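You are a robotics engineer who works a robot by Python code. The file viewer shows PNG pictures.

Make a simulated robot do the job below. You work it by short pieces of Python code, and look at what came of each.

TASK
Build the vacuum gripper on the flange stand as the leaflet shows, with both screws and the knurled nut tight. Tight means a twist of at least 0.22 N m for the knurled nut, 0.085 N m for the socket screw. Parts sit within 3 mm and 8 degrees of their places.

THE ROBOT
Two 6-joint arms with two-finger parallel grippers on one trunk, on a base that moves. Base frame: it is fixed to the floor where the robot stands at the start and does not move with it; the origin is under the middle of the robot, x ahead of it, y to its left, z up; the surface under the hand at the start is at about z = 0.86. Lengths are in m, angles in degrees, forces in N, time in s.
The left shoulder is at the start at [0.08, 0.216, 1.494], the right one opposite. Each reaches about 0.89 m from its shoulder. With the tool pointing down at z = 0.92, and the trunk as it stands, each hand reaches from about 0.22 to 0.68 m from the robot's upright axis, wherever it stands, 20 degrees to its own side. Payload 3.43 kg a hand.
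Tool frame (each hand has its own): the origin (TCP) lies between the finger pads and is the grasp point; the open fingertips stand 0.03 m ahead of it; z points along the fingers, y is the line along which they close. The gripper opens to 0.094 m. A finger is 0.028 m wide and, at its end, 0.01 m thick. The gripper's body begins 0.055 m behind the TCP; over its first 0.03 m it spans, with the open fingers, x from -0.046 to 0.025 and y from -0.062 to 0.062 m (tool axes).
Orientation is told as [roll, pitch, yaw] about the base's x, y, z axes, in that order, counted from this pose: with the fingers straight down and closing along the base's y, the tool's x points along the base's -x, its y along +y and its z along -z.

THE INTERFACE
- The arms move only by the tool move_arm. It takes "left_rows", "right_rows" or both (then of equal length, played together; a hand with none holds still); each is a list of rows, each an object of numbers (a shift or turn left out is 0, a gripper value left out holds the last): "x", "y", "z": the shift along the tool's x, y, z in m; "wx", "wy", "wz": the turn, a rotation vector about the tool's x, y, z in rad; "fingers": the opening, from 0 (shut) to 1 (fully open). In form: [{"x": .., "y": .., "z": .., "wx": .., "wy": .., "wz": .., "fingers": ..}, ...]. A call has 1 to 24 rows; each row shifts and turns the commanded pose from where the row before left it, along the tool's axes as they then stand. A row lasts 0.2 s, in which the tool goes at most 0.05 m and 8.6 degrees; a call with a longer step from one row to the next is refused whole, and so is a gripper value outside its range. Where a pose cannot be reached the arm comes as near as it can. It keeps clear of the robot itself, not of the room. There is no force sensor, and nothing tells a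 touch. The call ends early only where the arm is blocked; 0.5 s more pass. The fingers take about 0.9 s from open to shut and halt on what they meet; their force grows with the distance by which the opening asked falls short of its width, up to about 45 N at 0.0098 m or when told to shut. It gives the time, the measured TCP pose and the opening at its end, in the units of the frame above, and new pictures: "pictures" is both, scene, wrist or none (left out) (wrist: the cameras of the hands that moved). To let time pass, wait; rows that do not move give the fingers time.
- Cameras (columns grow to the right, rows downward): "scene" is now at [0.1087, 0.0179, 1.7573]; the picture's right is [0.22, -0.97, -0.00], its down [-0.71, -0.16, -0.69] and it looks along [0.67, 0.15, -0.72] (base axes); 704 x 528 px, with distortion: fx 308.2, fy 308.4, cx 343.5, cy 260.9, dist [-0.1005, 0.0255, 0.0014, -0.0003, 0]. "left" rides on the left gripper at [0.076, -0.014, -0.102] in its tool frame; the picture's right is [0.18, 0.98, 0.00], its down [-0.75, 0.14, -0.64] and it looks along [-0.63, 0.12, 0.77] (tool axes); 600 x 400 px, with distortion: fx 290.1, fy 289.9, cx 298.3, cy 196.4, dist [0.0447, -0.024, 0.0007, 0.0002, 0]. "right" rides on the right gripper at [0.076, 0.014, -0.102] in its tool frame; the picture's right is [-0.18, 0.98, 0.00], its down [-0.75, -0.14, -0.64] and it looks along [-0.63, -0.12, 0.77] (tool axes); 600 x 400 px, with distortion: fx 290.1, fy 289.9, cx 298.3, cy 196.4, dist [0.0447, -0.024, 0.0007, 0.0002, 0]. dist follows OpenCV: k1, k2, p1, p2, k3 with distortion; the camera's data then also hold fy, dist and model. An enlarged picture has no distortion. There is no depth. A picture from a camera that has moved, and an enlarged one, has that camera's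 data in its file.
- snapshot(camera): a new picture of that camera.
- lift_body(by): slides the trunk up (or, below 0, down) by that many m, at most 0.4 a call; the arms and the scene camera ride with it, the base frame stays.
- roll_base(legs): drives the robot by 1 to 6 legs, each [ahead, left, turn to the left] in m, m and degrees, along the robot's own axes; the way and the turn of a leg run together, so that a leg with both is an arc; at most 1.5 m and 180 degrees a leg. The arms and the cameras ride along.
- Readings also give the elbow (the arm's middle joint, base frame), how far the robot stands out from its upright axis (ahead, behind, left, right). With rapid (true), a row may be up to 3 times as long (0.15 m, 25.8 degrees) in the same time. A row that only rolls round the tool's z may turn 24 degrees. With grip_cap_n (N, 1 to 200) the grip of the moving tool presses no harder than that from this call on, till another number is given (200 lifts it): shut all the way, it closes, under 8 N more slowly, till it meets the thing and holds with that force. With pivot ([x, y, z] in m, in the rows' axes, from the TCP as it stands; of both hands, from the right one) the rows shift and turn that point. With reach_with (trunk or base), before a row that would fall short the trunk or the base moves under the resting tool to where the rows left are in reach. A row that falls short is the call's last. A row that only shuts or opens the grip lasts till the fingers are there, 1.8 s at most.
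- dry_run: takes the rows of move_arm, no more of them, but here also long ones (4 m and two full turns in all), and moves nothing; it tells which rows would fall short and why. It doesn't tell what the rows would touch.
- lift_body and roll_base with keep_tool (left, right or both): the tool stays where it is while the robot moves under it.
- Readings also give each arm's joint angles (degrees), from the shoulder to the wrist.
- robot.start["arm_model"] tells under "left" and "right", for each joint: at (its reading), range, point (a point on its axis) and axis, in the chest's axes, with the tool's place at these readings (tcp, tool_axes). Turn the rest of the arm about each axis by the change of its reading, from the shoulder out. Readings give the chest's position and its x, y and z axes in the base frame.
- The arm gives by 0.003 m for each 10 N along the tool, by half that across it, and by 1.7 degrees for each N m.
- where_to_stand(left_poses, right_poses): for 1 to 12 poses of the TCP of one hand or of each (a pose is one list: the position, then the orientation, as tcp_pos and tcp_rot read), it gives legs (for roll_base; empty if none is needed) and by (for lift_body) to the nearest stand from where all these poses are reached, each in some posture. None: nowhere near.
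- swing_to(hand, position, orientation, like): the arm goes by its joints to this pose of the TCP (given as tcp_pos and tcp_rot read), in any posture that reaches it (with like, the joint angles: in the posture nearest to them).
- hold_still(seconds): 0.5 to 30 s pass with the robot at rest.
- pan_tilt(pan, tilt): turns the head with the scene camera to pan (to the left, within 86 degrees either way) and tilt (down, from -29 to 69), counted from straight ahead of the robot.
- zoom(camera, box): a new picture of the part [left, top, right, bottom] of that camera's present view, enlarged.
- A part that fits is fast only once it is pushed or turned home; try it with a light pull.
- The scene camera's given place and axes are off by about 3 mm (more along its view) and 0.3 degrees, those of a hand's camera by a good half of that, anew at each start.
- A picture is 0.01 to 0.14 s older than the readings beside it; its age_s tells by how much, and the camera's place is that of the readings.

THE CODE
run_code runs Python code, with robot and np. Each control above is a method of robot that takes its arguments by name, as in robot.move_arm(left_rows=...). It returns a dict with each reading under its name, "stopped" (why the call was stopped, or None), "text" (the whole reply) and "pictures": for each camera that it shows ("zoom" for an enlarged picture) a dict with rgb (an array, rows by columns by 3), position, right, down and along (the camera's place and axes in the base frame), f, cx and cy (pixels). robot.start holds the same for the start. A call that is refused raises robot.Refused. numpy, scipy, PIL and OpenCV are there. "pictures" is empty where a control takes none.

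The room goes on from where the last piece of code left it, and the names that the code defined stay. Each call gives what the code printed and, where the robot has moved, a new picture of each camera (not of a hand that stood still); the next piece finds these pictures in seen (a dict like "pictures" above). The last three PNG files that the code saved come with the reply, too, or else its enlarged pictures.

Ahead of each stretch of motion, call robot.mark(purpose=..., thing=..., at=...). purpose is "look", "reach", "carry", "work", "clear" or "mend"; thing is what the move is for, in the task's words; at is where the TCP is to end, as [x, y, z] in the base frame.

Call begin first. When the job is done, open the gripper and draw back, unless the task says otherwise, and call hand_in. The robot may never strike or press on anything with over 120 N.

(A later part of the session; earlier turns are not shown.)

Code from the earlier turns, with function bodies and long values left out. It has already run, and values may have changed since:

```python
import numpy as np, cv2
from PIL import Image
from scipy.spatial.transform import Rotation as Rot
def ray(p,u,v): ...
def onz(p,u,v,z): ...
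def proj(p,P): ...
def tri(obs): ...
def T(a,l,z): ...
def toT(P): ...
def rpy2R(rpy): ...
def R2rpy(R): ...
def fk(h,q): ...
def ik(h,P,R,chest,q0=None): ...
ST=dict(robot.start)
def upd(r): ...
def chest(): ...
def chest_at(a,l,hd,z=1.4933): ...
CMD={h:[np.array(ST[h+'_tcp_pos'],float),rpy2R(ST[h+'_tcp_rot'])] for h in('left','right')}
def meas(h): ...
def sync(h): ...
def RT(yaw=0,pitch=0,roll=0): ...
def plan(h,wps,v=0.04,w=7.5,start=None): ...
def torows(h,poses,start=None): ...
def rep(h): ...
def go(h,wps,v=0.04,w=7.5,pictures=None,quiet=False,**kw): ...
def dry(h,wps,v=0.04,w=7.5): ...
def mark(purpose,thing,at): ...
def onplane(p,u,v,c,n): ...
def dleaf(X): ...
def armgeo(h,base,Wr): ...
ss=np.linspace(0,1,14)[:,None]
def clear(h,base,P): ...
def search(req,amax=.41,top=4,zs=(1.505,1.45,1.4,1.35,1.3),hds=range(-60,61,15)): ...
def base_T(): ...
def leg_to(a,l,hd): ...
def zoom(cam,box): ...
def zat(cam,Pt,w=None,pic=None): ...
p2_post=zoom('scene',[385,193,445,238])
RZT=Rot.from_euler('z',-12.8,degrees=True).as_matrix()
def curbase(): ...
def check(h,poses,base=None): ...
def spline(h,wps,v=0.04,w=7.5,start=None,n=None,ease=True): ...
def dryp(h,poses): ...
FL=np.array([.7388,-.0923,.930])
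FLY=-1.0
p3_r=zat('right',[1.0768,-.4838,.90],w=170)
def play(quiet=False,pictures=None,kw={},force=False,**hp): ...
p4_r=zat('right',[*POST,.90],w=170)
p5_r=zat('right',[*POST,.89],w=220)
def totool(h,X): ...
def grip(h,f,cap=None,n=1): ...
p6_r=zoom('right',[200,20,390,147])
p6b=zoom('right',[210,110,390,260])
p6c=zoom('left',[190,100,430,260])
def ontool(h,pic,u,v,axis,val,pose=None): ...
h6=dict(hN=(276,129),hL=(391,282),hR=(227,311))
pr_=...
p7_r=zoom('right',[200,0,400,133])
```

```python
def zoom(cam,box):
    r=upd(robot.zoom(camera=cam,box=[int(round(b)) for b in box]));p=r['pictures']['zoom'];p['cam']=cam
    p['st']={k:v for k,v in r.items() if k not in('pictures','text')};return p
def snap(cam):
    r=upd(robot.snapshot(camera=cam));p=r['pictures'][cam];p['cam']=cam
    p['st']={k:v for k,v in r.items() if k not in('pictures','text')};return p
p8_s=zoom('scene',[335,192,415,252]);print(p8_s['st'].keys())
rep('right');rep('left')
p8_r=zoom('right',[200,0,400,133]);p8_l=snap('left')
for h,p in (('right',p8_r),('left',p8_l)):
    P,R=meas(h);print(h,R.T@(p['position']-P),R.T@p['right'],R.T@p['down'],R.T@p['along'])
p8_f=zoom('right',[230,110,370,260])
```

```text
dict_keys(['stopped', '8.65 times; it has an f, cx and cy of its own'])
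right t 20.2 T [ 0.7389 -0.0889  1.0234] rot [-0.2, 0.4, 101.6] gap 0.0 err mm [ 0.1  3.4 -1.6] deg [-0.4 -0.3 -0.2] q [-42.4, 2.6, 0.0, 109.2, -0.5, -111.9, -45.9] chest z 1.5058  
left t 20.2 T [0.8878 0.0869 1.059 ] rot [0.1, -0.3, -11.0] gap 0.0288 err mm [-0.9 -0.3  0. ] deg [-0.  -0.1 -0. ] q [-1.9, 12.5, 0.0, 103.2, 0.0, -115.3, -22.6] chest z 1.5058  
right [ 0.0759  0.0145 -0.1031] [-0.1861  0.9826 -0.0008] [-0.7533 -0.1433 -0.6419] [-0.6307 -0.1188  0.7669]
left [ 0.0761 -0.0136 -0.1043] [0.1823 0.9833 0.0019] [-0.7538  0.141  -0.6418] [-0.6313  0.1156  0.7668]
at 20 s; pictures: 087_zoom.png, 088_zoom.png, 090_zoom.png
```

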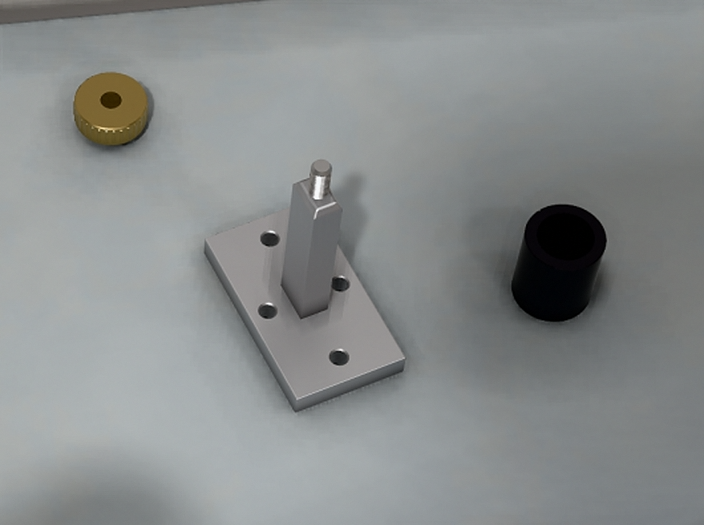

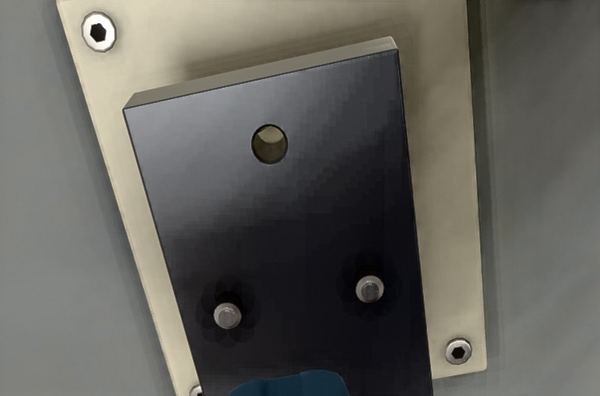

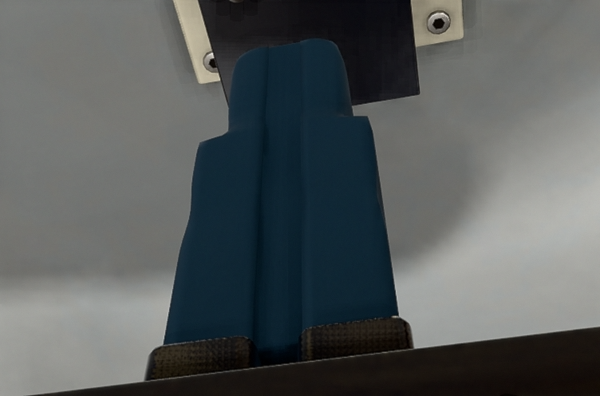

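```python
print(p8_l['st'])
for k in list(ST):
    if 'times' in k: ST.pop(k)
def zoom(cam,box):
    r=robot.zoom(camera=cam,box=[int(round(b)) for b in box]);p=r['pictures']['zoom'];p['cam']=cam;return p
def snap(cam):
    p=robot.snapshot(camera=cam)['pictures'][cam];p['cam']=cam;return p
MOUNT={}
for h in('left','right'):
    p=robot.start['pictures'][h];P=np.array(robot.start[h+'_tcp_pos']);R=rpy2R(robot.start[h+'_tcp_rot'])
    C=np.array([p['right'],p['down'],p['along']]).T
    MOUNT[h]=(R.T@(p['position']-P),R.T@C);print(h,MOUNT[h])
def toolpose(h,pic):
    C=np.array([pic['right'],pic['down'],pic['along']]).T;R=C@MOUNT[h][1].T;U,_,V=np.linalg.svd(R);R=U@V
    return np.array(pic['position'])-R@MOUNT[h][0],R
for nm,h,p in (('p3','right',p3_r),('p4','right',p4_r),('p5','right',p5_r),('p6','right',p6_r),('p6b','right',p6b),('p7','right',p7_r),('p8','right',p8_r),('p6c','left',p6c),('p8l','left',p8_l)):
    P,R=toolpose(h,p);print(nm,toT(P),np.round(R2rpy(R),2),p['age_s'])
def ontool(h,pic,u,v,axis,val):
    p,R=toolpose(h,pic);o,d=ray(pic,u,v);o=R.T@(o-p);d=R.T@d;return o+d*(val-o[axis])/d[axis]
for k in h6: print(k,ontool('right',p6_r,*h6[k],2,.0651))
print('post top near edge',ontool('right',p6b,248,150,0,.0098),ontool('right',p6b,321,137,0,.0098))
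print('post base near edge',ontool('right',p6_r,268,258,2,.0651),ontool('right',p6_r,332,248,2,.0651))
for n,(u,v) in dict(tipL=(239,55),tipR=(333,38),rimR=(323,125),rimL=(247,135),rimRb=(331,345)).items(): print(n,ontool('right',p6b,u,v,0,.014))
for n,(u,v) in dict(tipL=(225,44),bump=(227,70),rimL=(233,128),rimLb=(216,335),tipR=(375,73),rimR=(372,160),outR=(425,90),outL=(168,60),stepL=(131,111),stepR=(478,157)).items():
    print(n,ontool('left',p6c,u,v,0,.014))
```

```text
{'stopped': None, 'taken': ''}
left (array([ 0.0763, -0.015 , -0.1015]), array([[ 0.1846, -0.7537, -0.6307],
       [ 0.9828,  0.1407,  0.1195],
       [-0.0014, -0.6419,  0.7667]]))
right (array([ 0.0771,  0.014 , -0.1031]), array([[-0.1852, -0.7536, -0.6307],
       [ 0.9827, -0.1423, -0.1186],
       [-0.0004, -0.6418,  0.7669]]))
p3 [ 1.0772 -0.4415  1.0767] [-0.02 -3.51 -0.12] 0.097
p4 [ 1.0794 -0.4849  1.0344] [ 0.04  0.05 -2.42] 0.08
p5 [ 1.0786 -0.4851  0.9354] [-0.06  0.03 -2.36] 0.093
p6 [ 1.0789 -0.4837  1.0469] [-0.03  0.01 -2.37] 0.099
p6b [ 1.0789 -0.4837  1.0469] [-0.03  0.01 -2.37] 0.099
p7 [ 0.7385 -0.0877  1.0234] [ -0.18   0.39 101.55] 0.098
p8 [ 0.7385 -0.0877  1.0234] [ -0.18   0.39 101.55] 0.098
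p6c [0.8887 0.088  1.0611] [  0.06  -0.24 -11.03] 0.097
p8l [0.8884 0.0876 1.0618] [ -0.08  -0.33 -11.13] 0.096
hN [ 0.0332 -0.0002  0.0651]
hL [0.0021 0.0158 0.0651]
hR [ 0.0021 -0.0167  0.0651]
post top near edge [ 0.0098 -0.0064  0.    ] [0.0098 0.0055 0.0004]
post base near edge [ 0.0111 -0.0064  0.0651] [0.0107 0.0058 0.0651]
tipL [ 0.014  -0.0084  0.0254]
tipR [0.014  0.0091 0.0257]
rimR [ 0.014   0.0065 -0.0028]
rimL [ 0.014  -0.0055 -0.0022]
rimRb [ 0.014   0.0061 -0.0472]
tipL [ 0.014  -0.0124  0.0319]
bump [ 0.014  -0.0115  0.0211]
rimL [ 0.014  -0.0096  0.0011]
rimLb [ 0.014  -0.0098 -0.0447]
tipR [0.014  0.018  0.0306]
rimR [ 0.014   0.0138 -0.0019]
outR [0.014  0.0279 0.0269]
outL [ 0.014  -0.0225  0.0211]
stepL [ 0.014  -0.0264  0.0013]
stepR [0.014  0.0338 0.0046]
at 20 s; pictures: none, as the robot has not moved
```

```python
for h,s in (('left',-1),('right',1)): MOUNT[h]=(np.array([.076,s*.014,-.102]),MOUNT[h][1])
q={k:toT(onz(p8_s,*v,.870)) for k,v in dict(hF=(270,238),hN=(339,357),hL=(268,310),hR=(340,284),cNL=(295,401),cNR=(405,359),cFL=(204,241)).items()}
for k in q: print(k,q[k])
c=(q['hF']+q['hN']+q['hL']+q['hR'])/4;d=q['hF']-q['hN'];print(c,np.degrees(np.arctan2(d[1],d[0])),np.linalg.norm(d))
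d=q['cFL']-q['cNL'];print(np.degrees(np.arctan2(d[1],d[0])))
print('sleeve',toT(onz(p8_s,565,238,.895)),toT(onz(p2_post,180,281,.895)),'nut',toT(onz(p8_s,111,100,.872)))
f7=dict(hr=(269,144,.930),pf=(227,317,.9385),pn=(370,290,.9385),cf=(122,109,.930),cn=(399,49,.930))
for k,(u,v,z) in f7.items(): print(k,toT(onz(p7_r,u,v,z)),ontool('right',p7_r,u,v,2,1.0234-z))
```

```text
hF [ 1.1045 -0.2879  0.87  ]
hN [ 1.0446 -0.3054  0.87  ]
hL [ 1.0701 -0.2814  0.87  ]
hR [ 1.0787 -0.312   0.87  ]
cNL [ 1.0267 -0.2849  0.87  ]
cNR [ 1.0403 -0.331   0.87  ]
cFL [ 1.1065 -0.2613  0.87  ]
[ 1.0745 -0.2967  0.87  ] 16.298603014804673 0.06243205818474692
16.435612651184567
sleeve [ 1.0718 -0.3979  0.895 ] [ 1.0725 -0.3987  0.895 ] nut [ 1.1806 -0.2337  0.872 ]
hr [ 0.7377 -0.1212  0.93  ] [0.0321 0.0004 0.0934]
pf [ 0.7542 -0.0905  0.9385] [ 0.0013 -0.0153  0.0849]
pn [ 0.7221 -0.09    0.9385] [0.0015 0.0166 0.0849]
cf [ 0.7653 -0.1335  0.93  ] [ 0.0438 -0.0272  0.0934]
cn [ 0.7093 -0.1324  0.93  ] [0.0438 0.0284 0.0934]
at 20 s; pictures: none, as the robot has not moved
```

```python
POST=np.array([1.0752,-.2978])
pr_=spline('right',[dict(p=T(.90,-.11,1.075),R=RT(60),f=.4),dict(p=T(1.04,-.24,1.075),R=RT(28)),dict(p=T(*POST,1.015),R=RT(16.4))])
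check('right',pr_)
mark('mend','post plate',T(*POST,.912))
r=play(right=pr_)
p9_r=zat('right',[*POST,.89],w=190)
```

```text
right n 13 arm clear 0.028@6 hand clear 0.084@0 max j6 109@2 max r 0.667
right t 23.3 T [ 1.0759 -0.2977  1.0145] rot [-0.2, 0.2, 28.9] gap 0.0379 err mm [ 0.7  0.1 -0.5] deg [-0.3  0.1 -0.3] q [-2.9, 47.1, 0.0, 37.6, -0.1, -85.0, -12.6] chest z 1.5058
at 23 s; pictures: scene, right, 094_zoom.png
```

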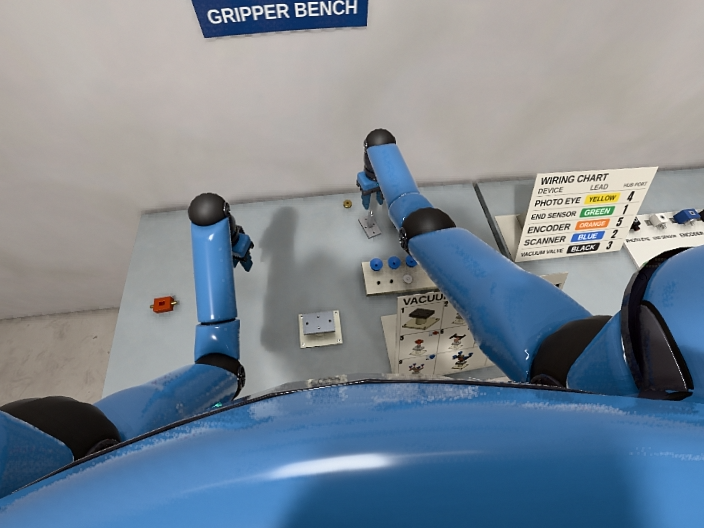

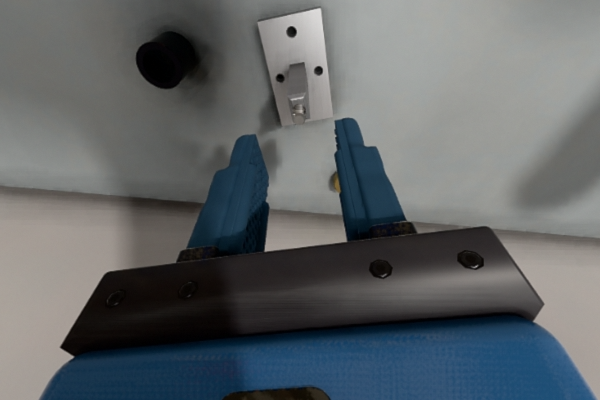

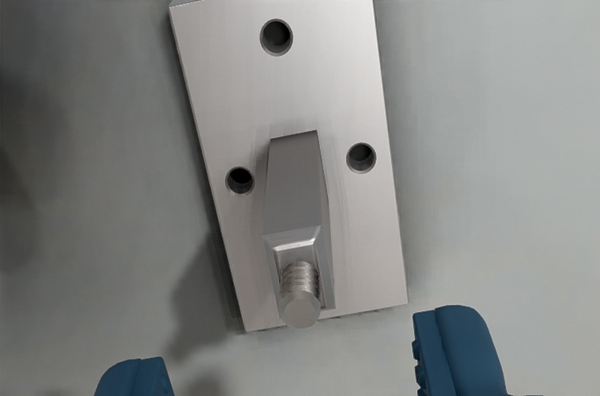

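```python
q={k:ontool('right',p9_r,*v,2,1.0145-.870) for k,v in dict(hN=(276,37),hL=(361,158),hR=(239,181)).items()};print(q)
cen=(q['hL']+q['hR'])/2;print(cen)
assert np.hypot(*cen[:2])<.003
r=upd(robot.lift_body(by=-.103));sync('left');sync('right');rep('right')
p10=zoom('right',[200,20,400,260])
r=grip('right',0)
p11=zoom('right',[200,20,400,260])
```

```text
{'hN': array([0.0316, 0.0005, 0.1445]), 'hL': array([0.0006, 0.0164, 0.1445]), 'hR': array([ 0.0008, -0.0157,  0.1445])}
[0.0007 0.0003 0.1445]
right t 25.1 T [ 1.0764 -0.2964  0.9131] rot [-0.2, 0.2, 28.9] gap 0.0379 err mm [0. 0. 0.] deg [0. 0. 0.] q [-3.0, 47.0, 0.0, 37.7, -0.1, -84.9, -12.5] chest z 1.4042  
right t 25.8 T [ 1.0765 -0.2965  0.9128] rot [-0.1, 0.2, 28.9] gap 0.0154 err mm [ 0.1 -0.  -0.3] deg [ 0.1  0.  -0. ] q [-3.0, 47.0, 0.0, 37.7, -0.1, -84.9, -12.5] chest z 1.4042
at 26 s; pictures: scene, right, left, 097_zoom.png, 099_zoom.png
```

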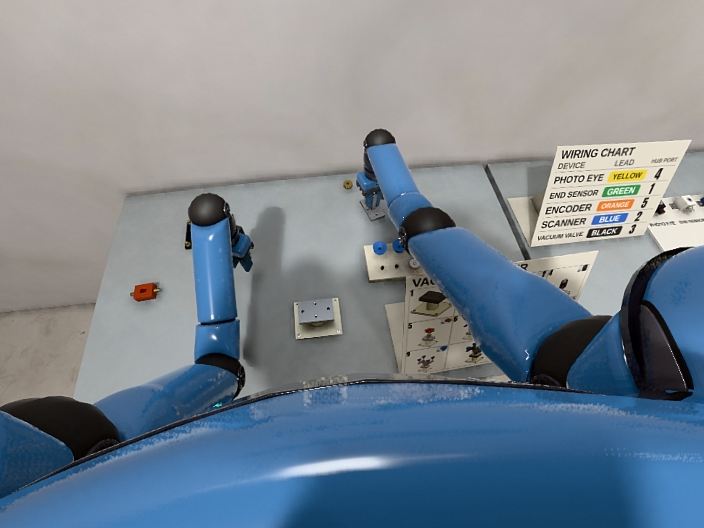

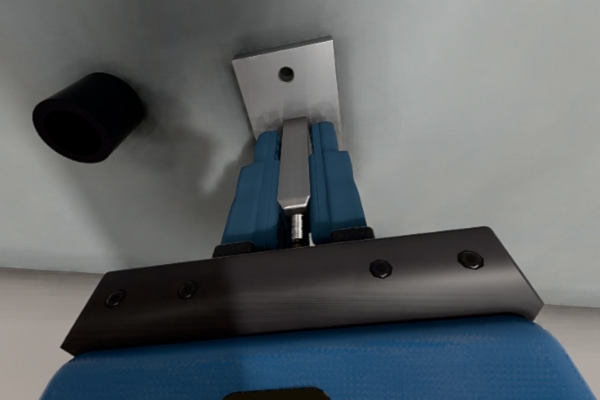

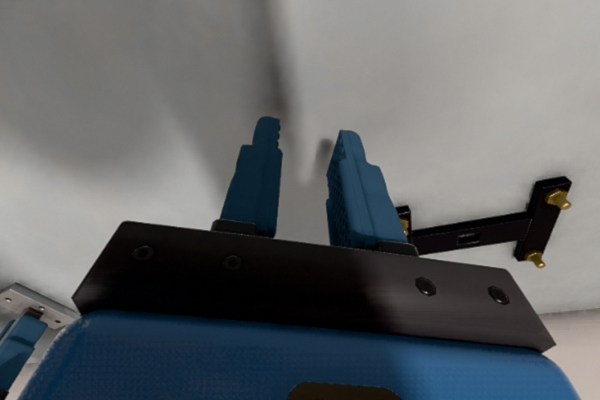

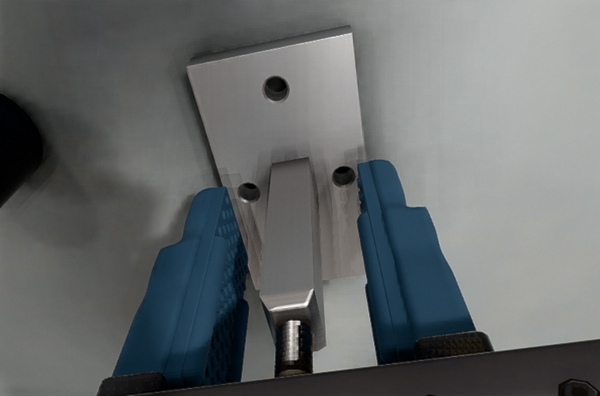

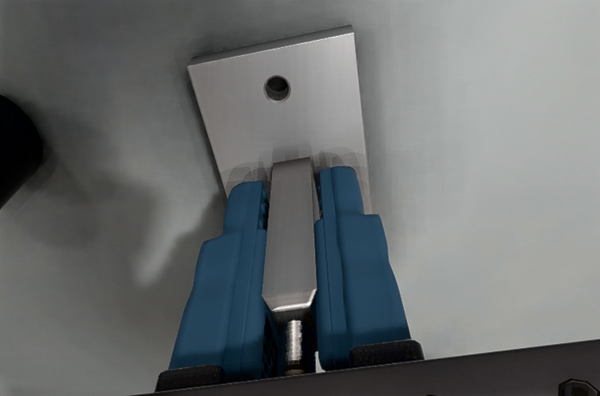

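```python
mark('carry','post plate',T(FL[0],FL[1],1.0))
r=upd(robot.lift_body(by=.102));sync('right');sync('left');CMD['right'][1]=RT(16.4);rep('right')
p12=zoom('right',[200,20,400,260])
pr_=spline('right',[dict(p=T(1.03,-.23,1.07),R=RT(30)),dict(p=T(.89,-.11,1.07),R=RT(62)),dict(p=T(FL[0],FL[1]-.001,1.003),R=RT(90+FLY))],v=.03,w=6)
check('right',pr_)
r=play(right=pr_)
p13=zoom('right',[200,20,400,153])
```

```text
right t 27.6 T [ 1.0766 -0.298   1.015 ] rot [-0.2, 0.2, 28.9] gap 0.0154 err mm [0. 0. 0.] deg [-0.3  0.1 -0.3] q [-3.0, 46.9, 0.0, 38.1, -0.1, -85.2, -12.5] chest z 1.5051  
right n 16 arm clear 0.025@6 hand clear 0.078@15 max j6 108@10 max r 0.656
right t 31.9 T [ 0.737  -0.0923  1.0051] rot [0.2, 0.2, 101.7] gap 0.0154 err mm [-1.8  1.   2.1] deg [-0.2  0.2 -0.1] q [-42.0, 1.4, 0.0, 107.1, 0.0, -108.8, -46.2] chest z 1.5051
at 32 s; pictures: scene, right, left, 102_zoom.png, 105_zoom.png
```

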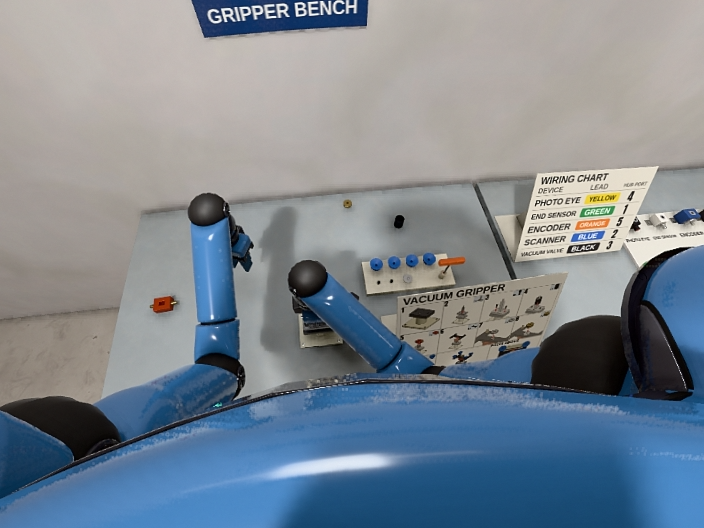

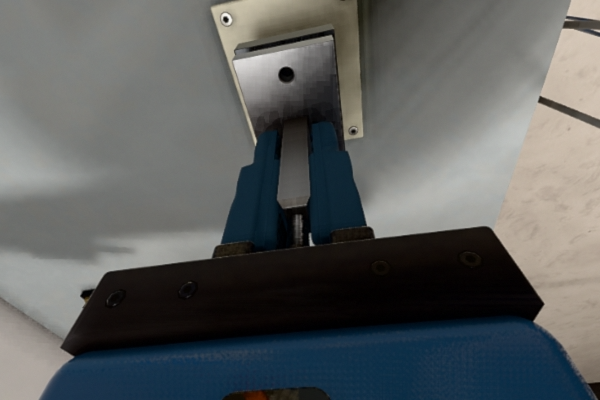

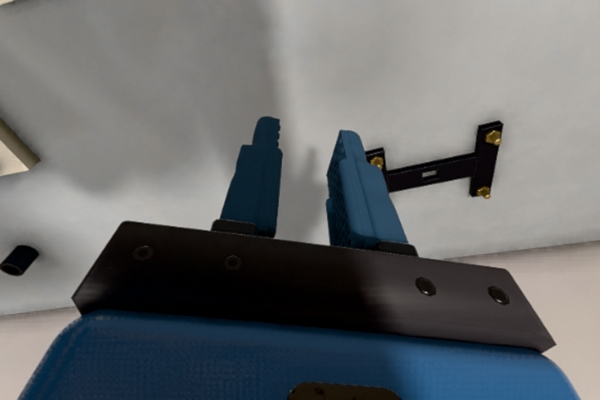

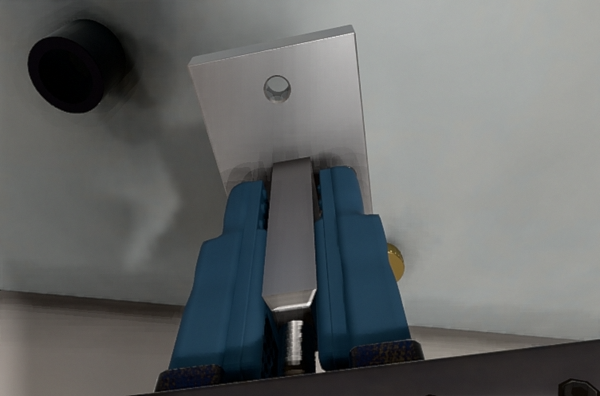

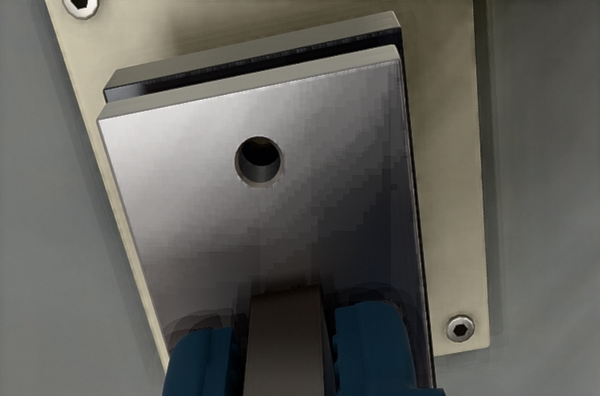

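```python
def crop(pic,u,v,r=30,s=8,gain=1):
    im=pic['rgb'];M=np.float32([[s,0,-(u-r)*s],[0,s,-(v-r)*s]])
    o=cv2.warpAffine(im,M,(2*r*s,2*r*s),flags=cv2.INTER_CUBIC)
    o=np.clip(255*(o/255.)**(1/gain),0,255).astype(np.uint8)
    cv2.drawMarker(o,(r*s,r*s),(255,0,0),cv2.MARKER_CROSS,14,1);return o
def crops(lst,name='c.png',r=15,s=10,gain=1,cols=4):
    ims=[crop(p,u,v,r,s,gain) for p,u,v in lst]
    while len(ims)%cols and len(ims)>cols: ims.append(np.zeros_like(ims[0]))
    Image.fromarray(np.vstack([np.hstack(ims[i:i+cols]) for i in range(0,len(ims),cols)])).save(name)
crops([(p13,103,91),(p13,401,26),(p13,97,120),(p13,399,59),(p7_r,122,109),(p7_r,399,49),(p13,461,328),(p7_r,458,352)],gain=1.5)
for zf in (.073,.075,.077):
    a=ontool('right',p13,103,91,2,zf);b=ontool('right',p13,401,26,2,zf);print(zf,(a+b)/2,np.linalg.norm(a-b),np.degrees(np.arctan2((b-a)[0],(b-a)[1])))
for zf in (.0428,):
    a=ontool('right',p13,97,120,2,zf);b=ontool('right',p13,399,59,2,zf);print(zf,(a+b)/2,np.linalg.norm(a-b),np.degrees(np.arctan2((b-a)[0],(b-a)[1])),ontool('right',p13,258,162,2,zf))
for k,v in dict(hN=(276,88),hL=(344,176),hR=(249,192)).items(): print(k,ontool('right',p10,*v,2,.0431))
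print(toT(toolpose('right',p13)[0]),R2rpy(toolpose('right',p13)[1]))
```

```text
0.073 [ 0.0415 -0.0009  0.073 ] 0.05509287344152106 0.3739296368855087
0.075 [ 0.0411 -0.0011  0.075 ] 0.055722506280852735 0.3739296368855135
0.077 [ 0.0407 -0.0013  0.077 ] 0.0563521391201844 0.3739296368855112
0.0428 [0.0434 0.0001 0.0428] 0.04707901465134695 -0.21861474021699354 [ 0.0327 -0.0001  0.0428]
hN [ 0.033  -0.0003  0.0431]
hL [0.0016 0.0157 0.0431]
hR [ 0.0017 -0.0163  0.0431]
[ 0.7382 -0.0923  1.0058] [  0.1873   0.17   101.7064]
at 32 s; pictures: c.png
```

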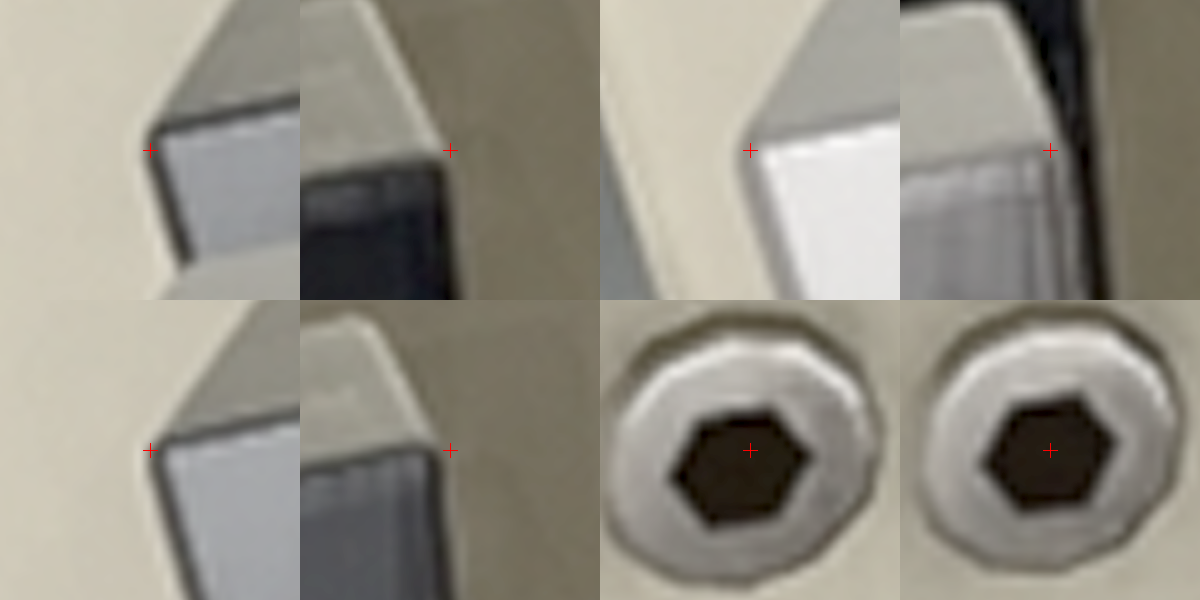

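```python
def rel(h,d=(0,0,0),rz=0,f=None,n=None,v=.02,world=None,**kw):
    p,R=CMD[h];p1=p+R@np.array(d,float)+(T(*world) if world is not None else 0)
    R1=R@Rot.from_euler('z',rz,degrees=True).as_matrix()
    return play(**{h:plan(h,[dict(p=p1,R=R1,f=f,n=n)],v=v)},kw=kw)
mark('carry','post plate',T(FL[0],FL[1],.983))
r=rel('right',(-.0027,-.0007,.010),rz=-.6,n=2)
p14=zoom('right',[200,20,400,153])
```

```text
right t 32.5 T [ 0.738  -0.0889  0.9937] rot [0.4, 0.3, 102.1] gap 0.0154 err mm [-1.5  1.7  0.7] deg [-0.4  0.3 -0.3] q [-42.3, 1.6, 0.0, 104.9, 0.0, -106.9, -46.4] chest z 1.5051
at 33 s; pictures: scene, right, 109_zoom.png
```

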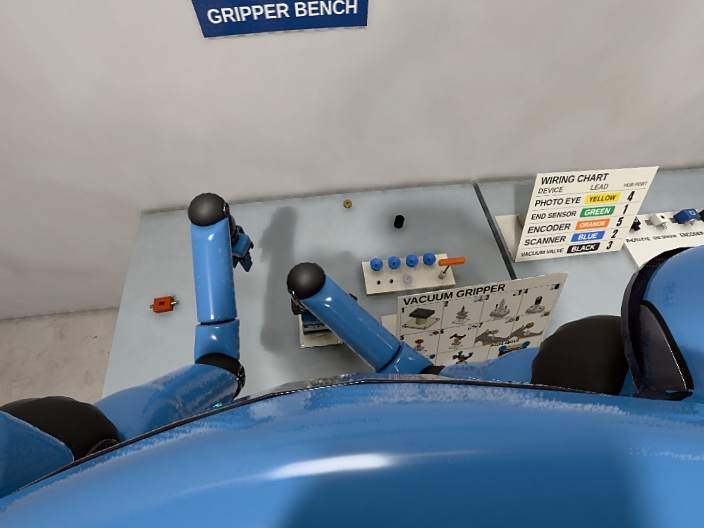

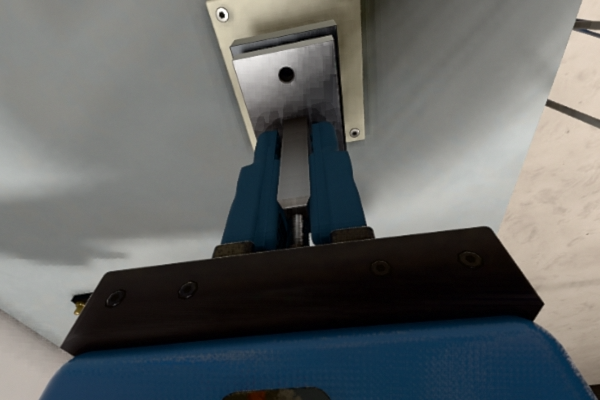

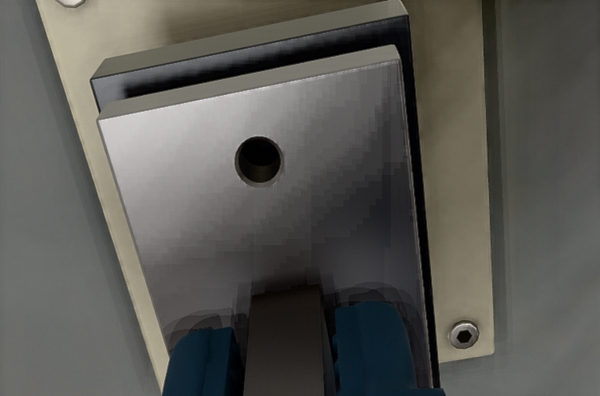

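```python
crops([(p14,90,79),(p14,409,13)],gain=1.5)
for zf in (.062,.0635,.065):
    a=ontool('right',p14,90,79,2,zf);b=ontool('right',p14,409,13,2,zf);print(zf,(a+b)/2,np.linalg.norm(a-b),np.degrees(np.arctan2((b-a)[0],(b-a)[1])))
```

```text
0.062 [ 0.0456 -0.      0.062 ] 0.05469817159942922 -0.2670819791419453
0.0635 [ 0.0453 -0.0002  0.0635] 0.05519845975430203 -0.26708197914193704
0.065 [ 0.045  -0.0003  0.065 ] 0.055698747909174874 -0.26708197914194315
at 33 s; pictures: c.png
```

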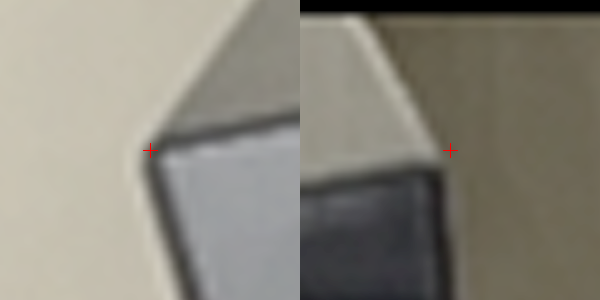

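```python
p,R=CMD['right']
r=play(right=plan('right',[dict(p=p+R@np.array([.001,-.0001,.002]),n=1),dict(p=p+R@np.array([.001,-.0001,.013]),n=4)]))
p15=zoom('right',[200,20,400,153])
```

```text
right t 33.9 T [ 0.7389 -0.0896  0.9825] rot [0.0, 0.1, 102.0] gap 0.0154 err mm [-0.7  2.   2.5] deg [-0.1 -0.  -0.4] q [-42.3, 1.2, 0.0, 103.4, -0.2, -104.8, -46.4] chest z 1.5053
at 34 s; pictures: scene, right, 113_zoom.png
```

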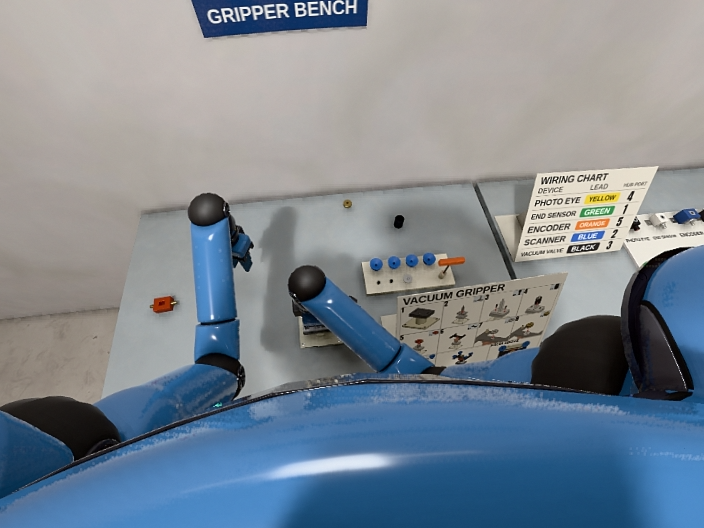

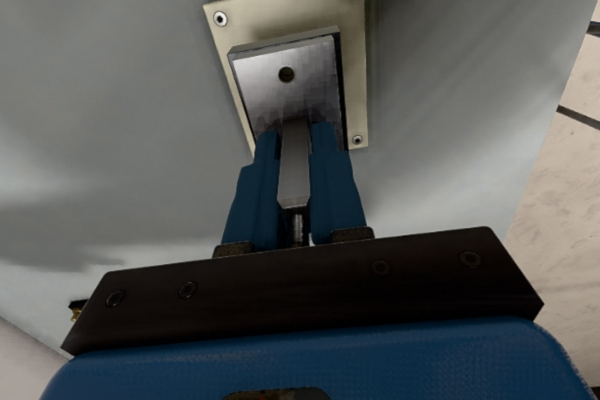

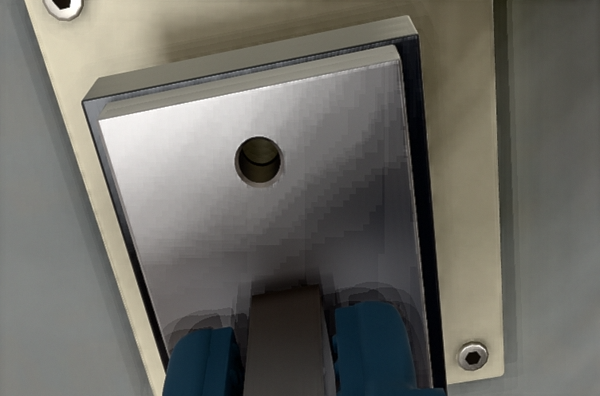

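```python
pA=plan('right',[dict(f=.45,n=2)])
p0=CMD['right'][0]
pB=spline('right',[dict(p=p0+[0,0,.045]),dict(p=p0+T(.004,0,.088)),dict(p=T(.89,-.13,1.09),R=RT(60)),dict(p=T(1.03,-.29,1.11),R=RT(22)),dict(p=T(1.03,-.55,1.085),R=RT(0))])
o=check('right',pA+pB);dryp('right',pA+pB)
mark('clear','post plate',T(1.03,-.55,1.085))
r=play(right=pA+pB)
S16=snap('scene')
p16_f=zat('scene',[FL[0],FL[1],.96],w=60,pic=S16)
p16_t=zat('scene',[.85,-.32,.895],w=50,pic=S16)
```

```text
right n 22 arm clear 0.024@10 hand clear 0.079@2 max j6 114@5 max r 0.634
right hand would fall short: row 5, 6 (row 5: joint 5 at its end (1 is at the shoulder); short by 0.027 m and 2.0 degrees; another posture of the arm reaches the last pose; with reach_with the robot looks for a place from which the rows are in reach)
Traceback (most recent call last):
  File "code35", line 7, in <module>
    r=play(right=pA+pB)
  File "code19", line 11, in play
    if 'every row is in reach' not in t: raise RuntimeError(t)
                                         ^^^^^^^^^^^^^^^^^^^^^
RuntimeError: right hand would fall short: row 5, 6 (row 5: joint 5 at its end (1 is at the shoulder); short by 0.027 m and 2.0 degrees; another posture of the arm reaches the last pose; with reach_with the robot looks for a place from which the rows are in reach)
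at 34 s; pictures: scene
```

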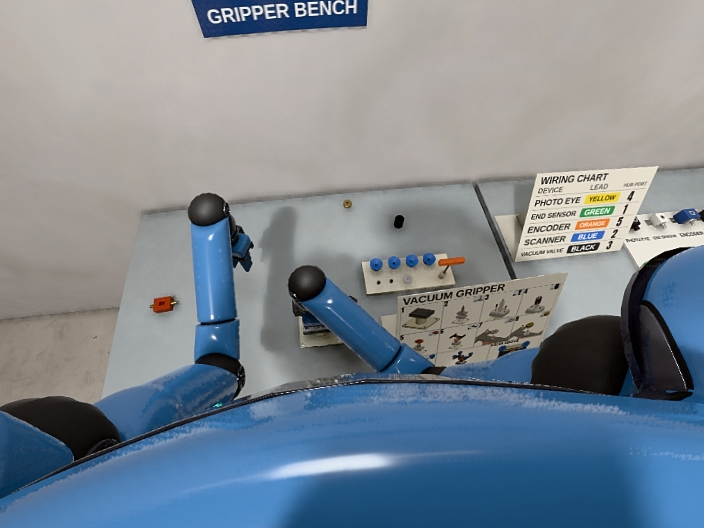

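```python
def check(h,poses,base=None,show=False):
    base=base or curbase();out=[];q=ST[h+'_joint angles'];ch=chest_at(*base)
    for p,R,f in poses:
        q,e,pts=ik(h,p,R,ch,q);pts=pts@RZT.T;P=toT(p);Rt=RZT@R
        S,E,F,Wr=pts[1],pts[3],pts[4],pts[5]
        arm=min(dleaf(S+ss*(E-S)).min()-.06,dleaf(E+ss*(F-E)).min()-.045,dleaf(F+ss*(Wr-F)).min()-.04)
        hp=np.array([[x,y,z] for x in(-.046,.025) for y in(-.062,.062) for z in(-.055,-.12)]+[[.1,y,z] for y in(-.035,.035) for z in(-.085,-.13)]+[[0,.057,.03],[0,-.057,.03]])
        hand=min(dleaf(P+hp@Rt.T).min(),dleaf(P+ss*(Wr-P)).min()-.045)
        out.append((arm,hand,abs(q[5]),np.linalg.norm(Wr-S),e,q[6],q[4]))
    o=np.array(out);print(h,'n',len(o),'arm clear %.3f@%d hand clear %.3f@%d max j6 %.0f@%d max r %.3f ikerr %.4f@%d j7 %.0f..%.0f'%(o[:,0].min(),o[:,0].argmin(),o[:,1].min(),o[:,1].argmin(),o[:,2].max(),o[:,2].argmax(),o[:,3].max(),o[:,4].max(),o[:,4].argmax(),o[:,5].min(),o[:,5].max()))
    if show: print(o)
    return o
LP0=np.array([0.562,-0.276,0.862]);LV=np.array([0.150,0.003,0.264])
pB=spline('right',[dict(p=p0+[0,0,.045],R=RT(89,-3)),dict(p=p0+T(.003,0,.09),R=RT(86,-14)),dict(p=T(.90,-.12,1.11),R=RT(55,-14)),dict(p=T(1.05,-.28,1.13),R=RT(22,-8)),dict(p=T(1.04,-.55,1.09),R=RT(0))])
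o=check('right',pA+pB,show=True);dryp('right',pA+pB)
```

```text
right n 23 arm clear 0.028@11 hand clear 0.069@4 max j6 112@6 max r 0.641 ikerr 0.0000@2 j7 -47..-16
[[  0.0746   0.0818 104.0503   0.482    0.     -47.1198   0.0168]
 [  0.0746   0.0818 104.0503   0.482    0.     -47.1198   0.0168]
 [  0.0772   0.0791 107.4023   0.4634   0.     -47.0913   1.1887]
 [  0.0788   0.0746 110.6763   0.4343   0.     -46.4437   4.6527]
 [  0.0777   0.0686 110.7349   0.4079   0.     -45.1748  10.3448]
 [  0.0757   0.072  111.498    0.4025   0.     -40.1171  10.5914]
 [  0.0609   0.0763 112.2912   0.4147   0.     -36.37     9.8935]
 [  0.041    0.0908 111.9946   0.438    0.     -33.4475   9.2059]
 [  0.032    0.1146 110.7233   0.4644   0.     -30.1277   8.3026]
 [  0.0304   0.1375 109.7157   0.4872   0.     -26.5977   7.2091]
 [  0.0316   0.1586 109.2287   0.5091   0.     -24.4418   6.313 ]
 [  0.0279   0.1794 108.5816   0.5297   0.     -22.8286   5.5038]
 [  0.0319   0.1999 107.7727   0.5487   0.     -21.3364   4.6822]
 [  0.041    0.2185 106.9538   0.5647   0.     -19.6205   3.7961]
 [  0.0496   0.2317 106.4603   0.5756   0.     -17.4035   2.8248]
 [  0.0549   0.238  106.5866   0.5819   0.     -16.4858   2.3809]
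 [  0.06     0.2426 106.5539   0.5887   0.     -16.6046   2.1835]
 [  0.0651   0.2452 106.2112   0.596    0.     -16.9646   1.9385]
 [  0.0704   0.2459 105.5182   0.6042   0.     -17.5416   1.6338]
 [  0.0762   0.2444 104.4214   0.6133   0.     -18.3079   1.2604]
 [  0.083    0.2407 102.8463   0.6235   0.     -19.2316   0.8129]
 [  0.0914   0.2344 100.6793   0.6349   0.     -20.2752   0.2891]
 [  0.0965   0.2296  99.3178   0.6411   0.     -20.8281  -0.0015]]
every row is in reach
at 34 s; pictures: scene
```

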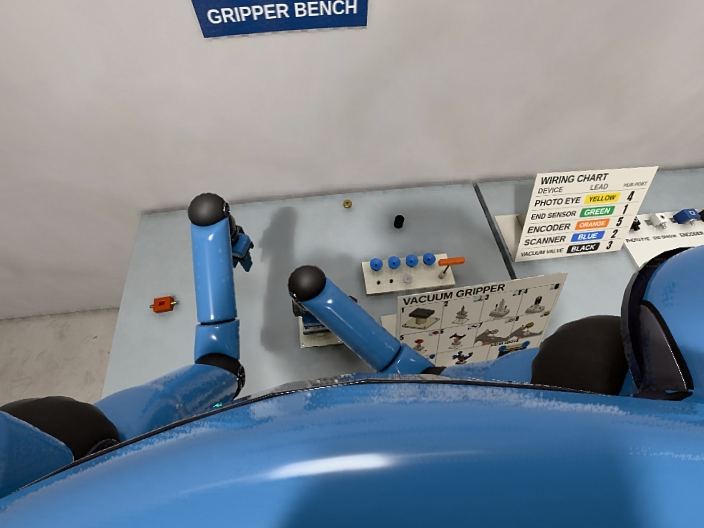

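```python
print([toT(p[0]) for p in pB[:6]])
pA=plan('right',[dict(f=.5,n=3)])
mark('clear','post plate',T(1.04,-.55,1.09))
r=play(right=pA+pB)
S16=snap('scene')
p16_f=zat('scene',[FL[0],FL[1],.96],w=60,pic=S16)
p16_t=zat('scene',[.85,-.32,.895],w=50,pic=S16)
```

```text
[array([ 0.7396, -0.0916,  1.0042]), array([ 0.7399, -0.0916,  1.0388]), array([ 0.7421, -0.0916,  1.0668]), array([ 0.7548, -0.0934,  1.0812]), array([ 0.7895, -0.0991,  1.0921]), array([ 0.8351, -0.1071,  1.1006])]
right t 40.2 T [ 1.0371 -0.5499  1.0902] rot [-0.2, 0.0, 12.5] gap 0.0466 err mm [-2.9  0.1  0.2] deg [-0.2 -0.  -0.3] q [21.5, 45.0, 0.0, 55.3, -0.2, -100.2, -20.6] chest z 1.5051
at 40 s; pictures: scene, right, 123_zoom.png, 124_zoom.png
```

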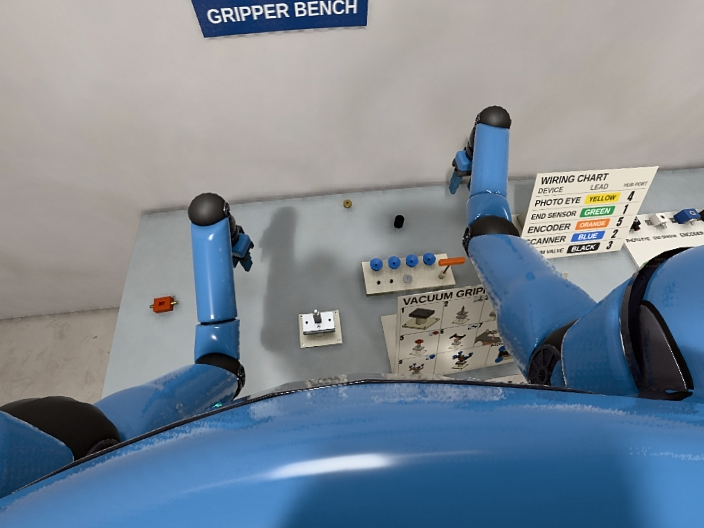

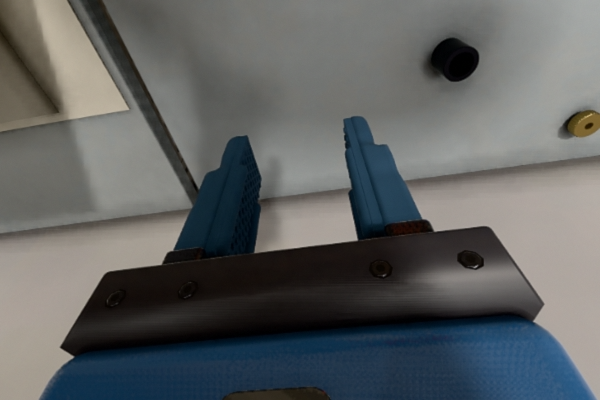

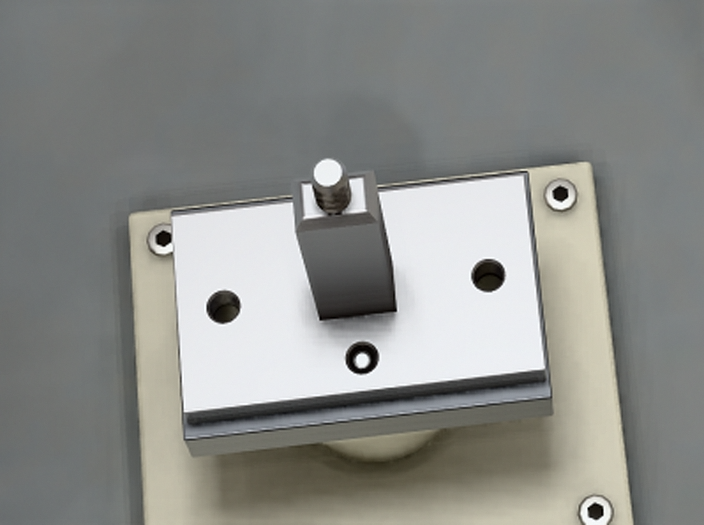

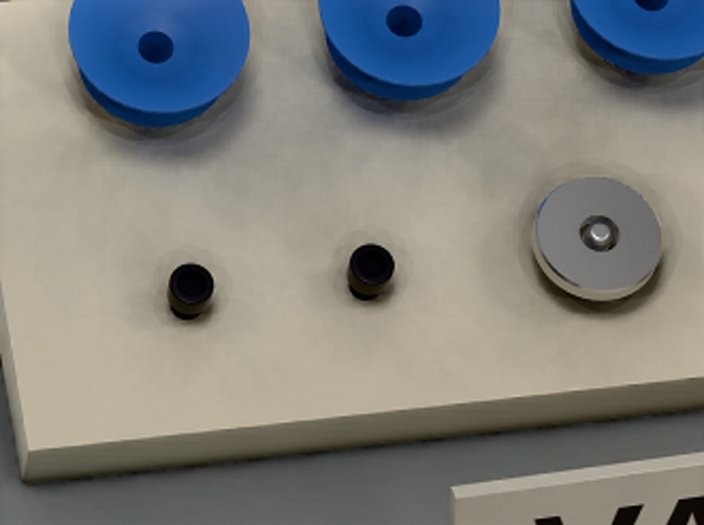

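```python
for n,(u,v,z) in dict(s1=(191,285,.895),s2=(372,265,.895),w=(599,233,.897)).items(): print(n,toT(onz(p16_t,u,v,z)))
for n,(u,v,z) in dict(hl=(223,306,.94),hr=(488,275,.94),pin=(362,358,.94),tip=(330,172,1.025)).items(): print(n,toT(onz(p16_f,u,v,z)))
print('screw head dia',np.linalg.norm(onz(p16_t,169,285,.895)-onz(p16_t,214,285,.895)),'washer',np.linalg.norm(onz(p16_t,536,233,.895)-onz(p16_t,662,233,.895)),'cup',np.linalg.norm(onz(p16_t,68,35,.91)-onz(p16_t,250,35,.91)))
SC1=np.array([.8492,-.2830]);SC2=np.array([.8486,-.3228])
for P,yw in ((SC1,-25),(SC2,0),((.848,-.374),0)): check('left',[(T(*P,.917),RT(yw),None),(T(*P,.97),RT(yw),None)],show=True)
pl_=spline('left',[dict(p=T(.865,-.16,1.03),R=RT(-22),f=.25),dict(p=T(*SC1,.965),R=RT(-20))])
check('left',pl_);dryp('left',pl_);print([toT(p[0]) for p in pl_])
```

```text
s1 [ 0.8498 -0.2833  0.895 ]
s2 [ 0.8493 -0.3233  0.895 ]
w [ 0.8495 -0.3736  0.897 ]
hl [ 0.7392 -0.0612  0.94  ]
hr [ 0.7385 -0.1234  0.94  ]
pin [ 0.7227 -0.0923  0.94  ]
tip [ 0.7388 -0.093   1.025 ]
screw head dia 0.009797462029492839 washer 0.027603002790068946 cup 0.04013027758866765
left n 2 arm clear 0.052@0 hand clear 0.040@1 max j6 90@1 max r 0.659 ikerr 0.0000@0 j7 20..20
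[[ 0.0518  0.0667 77.64    0.6592  0.     20.0041  0.0184]
 [ 0.0628  0.0405 89.6023  0.6299  0.     20.0065  0.018 ]]
left n 2 arm clear 0.043@0 hand clear 0.044@1 max j6 84@1 max r 0.683 ikerr 0.0000@0 j7 48..48
[[ 0.043   0.07   66.5081  0.6825  0.     47.9016  0.0202]
 [ 0.0517  0.0438 84.4633  0.6542  0.     47.9065  0.0187]]
left n 2 arm clear 0.037@0 hand clear 0.043@1 max j6 67@1 max r 0.684 ikerr 0.0236@0 j7 51..51
[[ 0.0372  0.0689 59.2406  0.684   0.0236 51.2025  0.0217]
 [ 0.0747  0.0428 67.3176  0.684   0.0028 51.2037  0.0207]]
left n 11 arm clear 0.061@10 hand clear 0.040@9 max j6 115@0 max r 0.632 ikerr 0.0004@0 j7 -19..25
every row is in reach
[array([0.8857, 0.0639, 1.0565]), array([0.8826, 0.0238, 1.0548]), array([ 0.8794, -0.0154,  1.0518]), array([ 0.876 , -0.0538,  1.0475]), array([ 0.8724, -0.0913,  1.0422]), array([ 0.8685, -0.1282,  1.0361]), array([ 0.8645, -0.1642,  1.0291]), array([ 0.8603, -0.1993,  1.0169]), array([ 0.856 , -0.2335,  0.9984]), array([ 0.8515, -0.2667,  0.9765]), array([ 0.8492, -0.283 ,  0.965 ])]
at 40 s; pictures: scene
```

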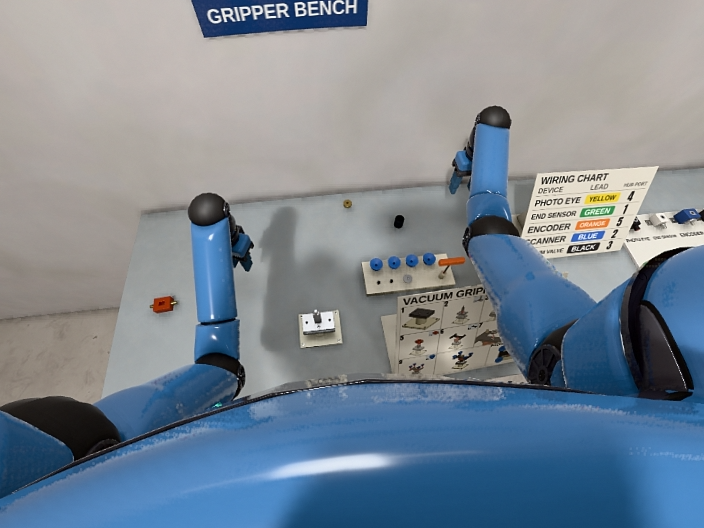

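```python
mark('reach','socket screw',T(*SC1,.917))
r=play(left=pl_)
L17=snap('left')
p17=zat('left',[*SC1,.89],w=100,pic=L17)
```

```text
left t 42.8 T [ 0.8485 -0.2835  0.9666] rot [0.2, -0.1, -7.5] gap 0.0236 err mm [-0.7 -0.5  1.6] deg [ 0.2 -0.1 -0.3] q [-45.8, 31.1, 0.0, 57.9, -0.2, -88.9, 24.8] chest z 1.5051
at 43 s; pictures: scene, left, 131_zoom.png
```

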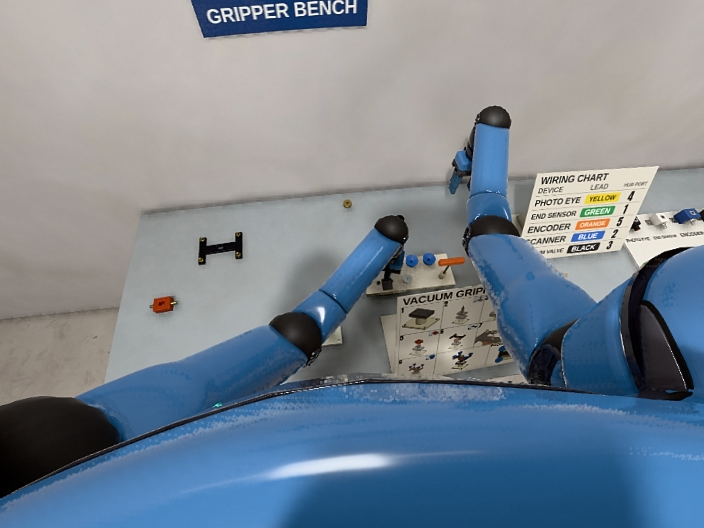

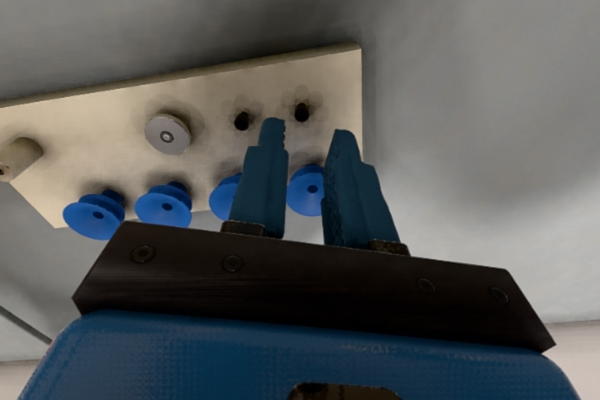

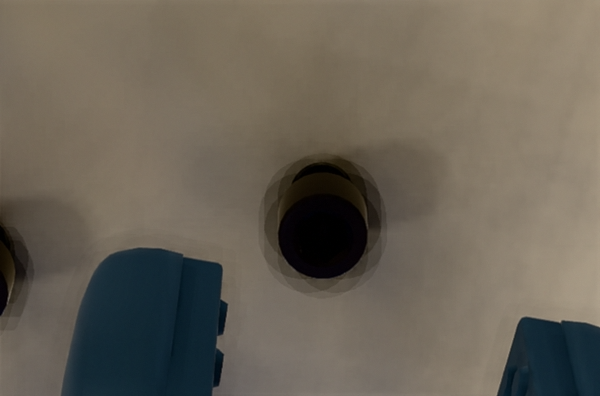

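```python
X,e=tri([(p16_t,191,285),(p17,323,236)]);print(toT(X),e)
P,R=toolpose('left',p17);print('tool',toT(P))
for z in (.893,.895,.897): print(z,ontool('left',p17,323,236,2,P[2]-z),np.linalg.norm(onz(p17,279,236,z)-onz(p17,368,236,z)))
print('tips',ontool('left',p17,222,264,0,.014),ontool('left',p17,521,317,0,.014))
p17w=zoom('left',[60,90,240,250])
p17f=zoom('left',[220,100,420,260])
im=np.clip(255*(p17['rgb']/255.)**.45,0,255).astype(np.uint8);Image.fromarray(im).save('g.png')
Image.fromarray(p17w['rgb']).save('w.png');Image.fromarray(np.clip(255*(p17f['rgb']/255.)**.6,0,255).astype(np.uint8)).save('f.png')
```

```text
[ 0.8417 -0.2798  0.9155] [0.0006, 0.0006]
tool [ 0.849  -0.2835  0.9682]
0.893 [-0.0022  0.0033  0.0752] 0.009647766098007481
0.895 [-0.0014  0.0031  0.0732] 0.009538690166995522
0.897 [-0.0005  0.0029  0.0712] 0.009429614235983576
tips [ 0.014  -0.0088  0.0296] [0.014  0.0163 0.0295]
at 43 s; pictures: g.png, w.png, f.png
```

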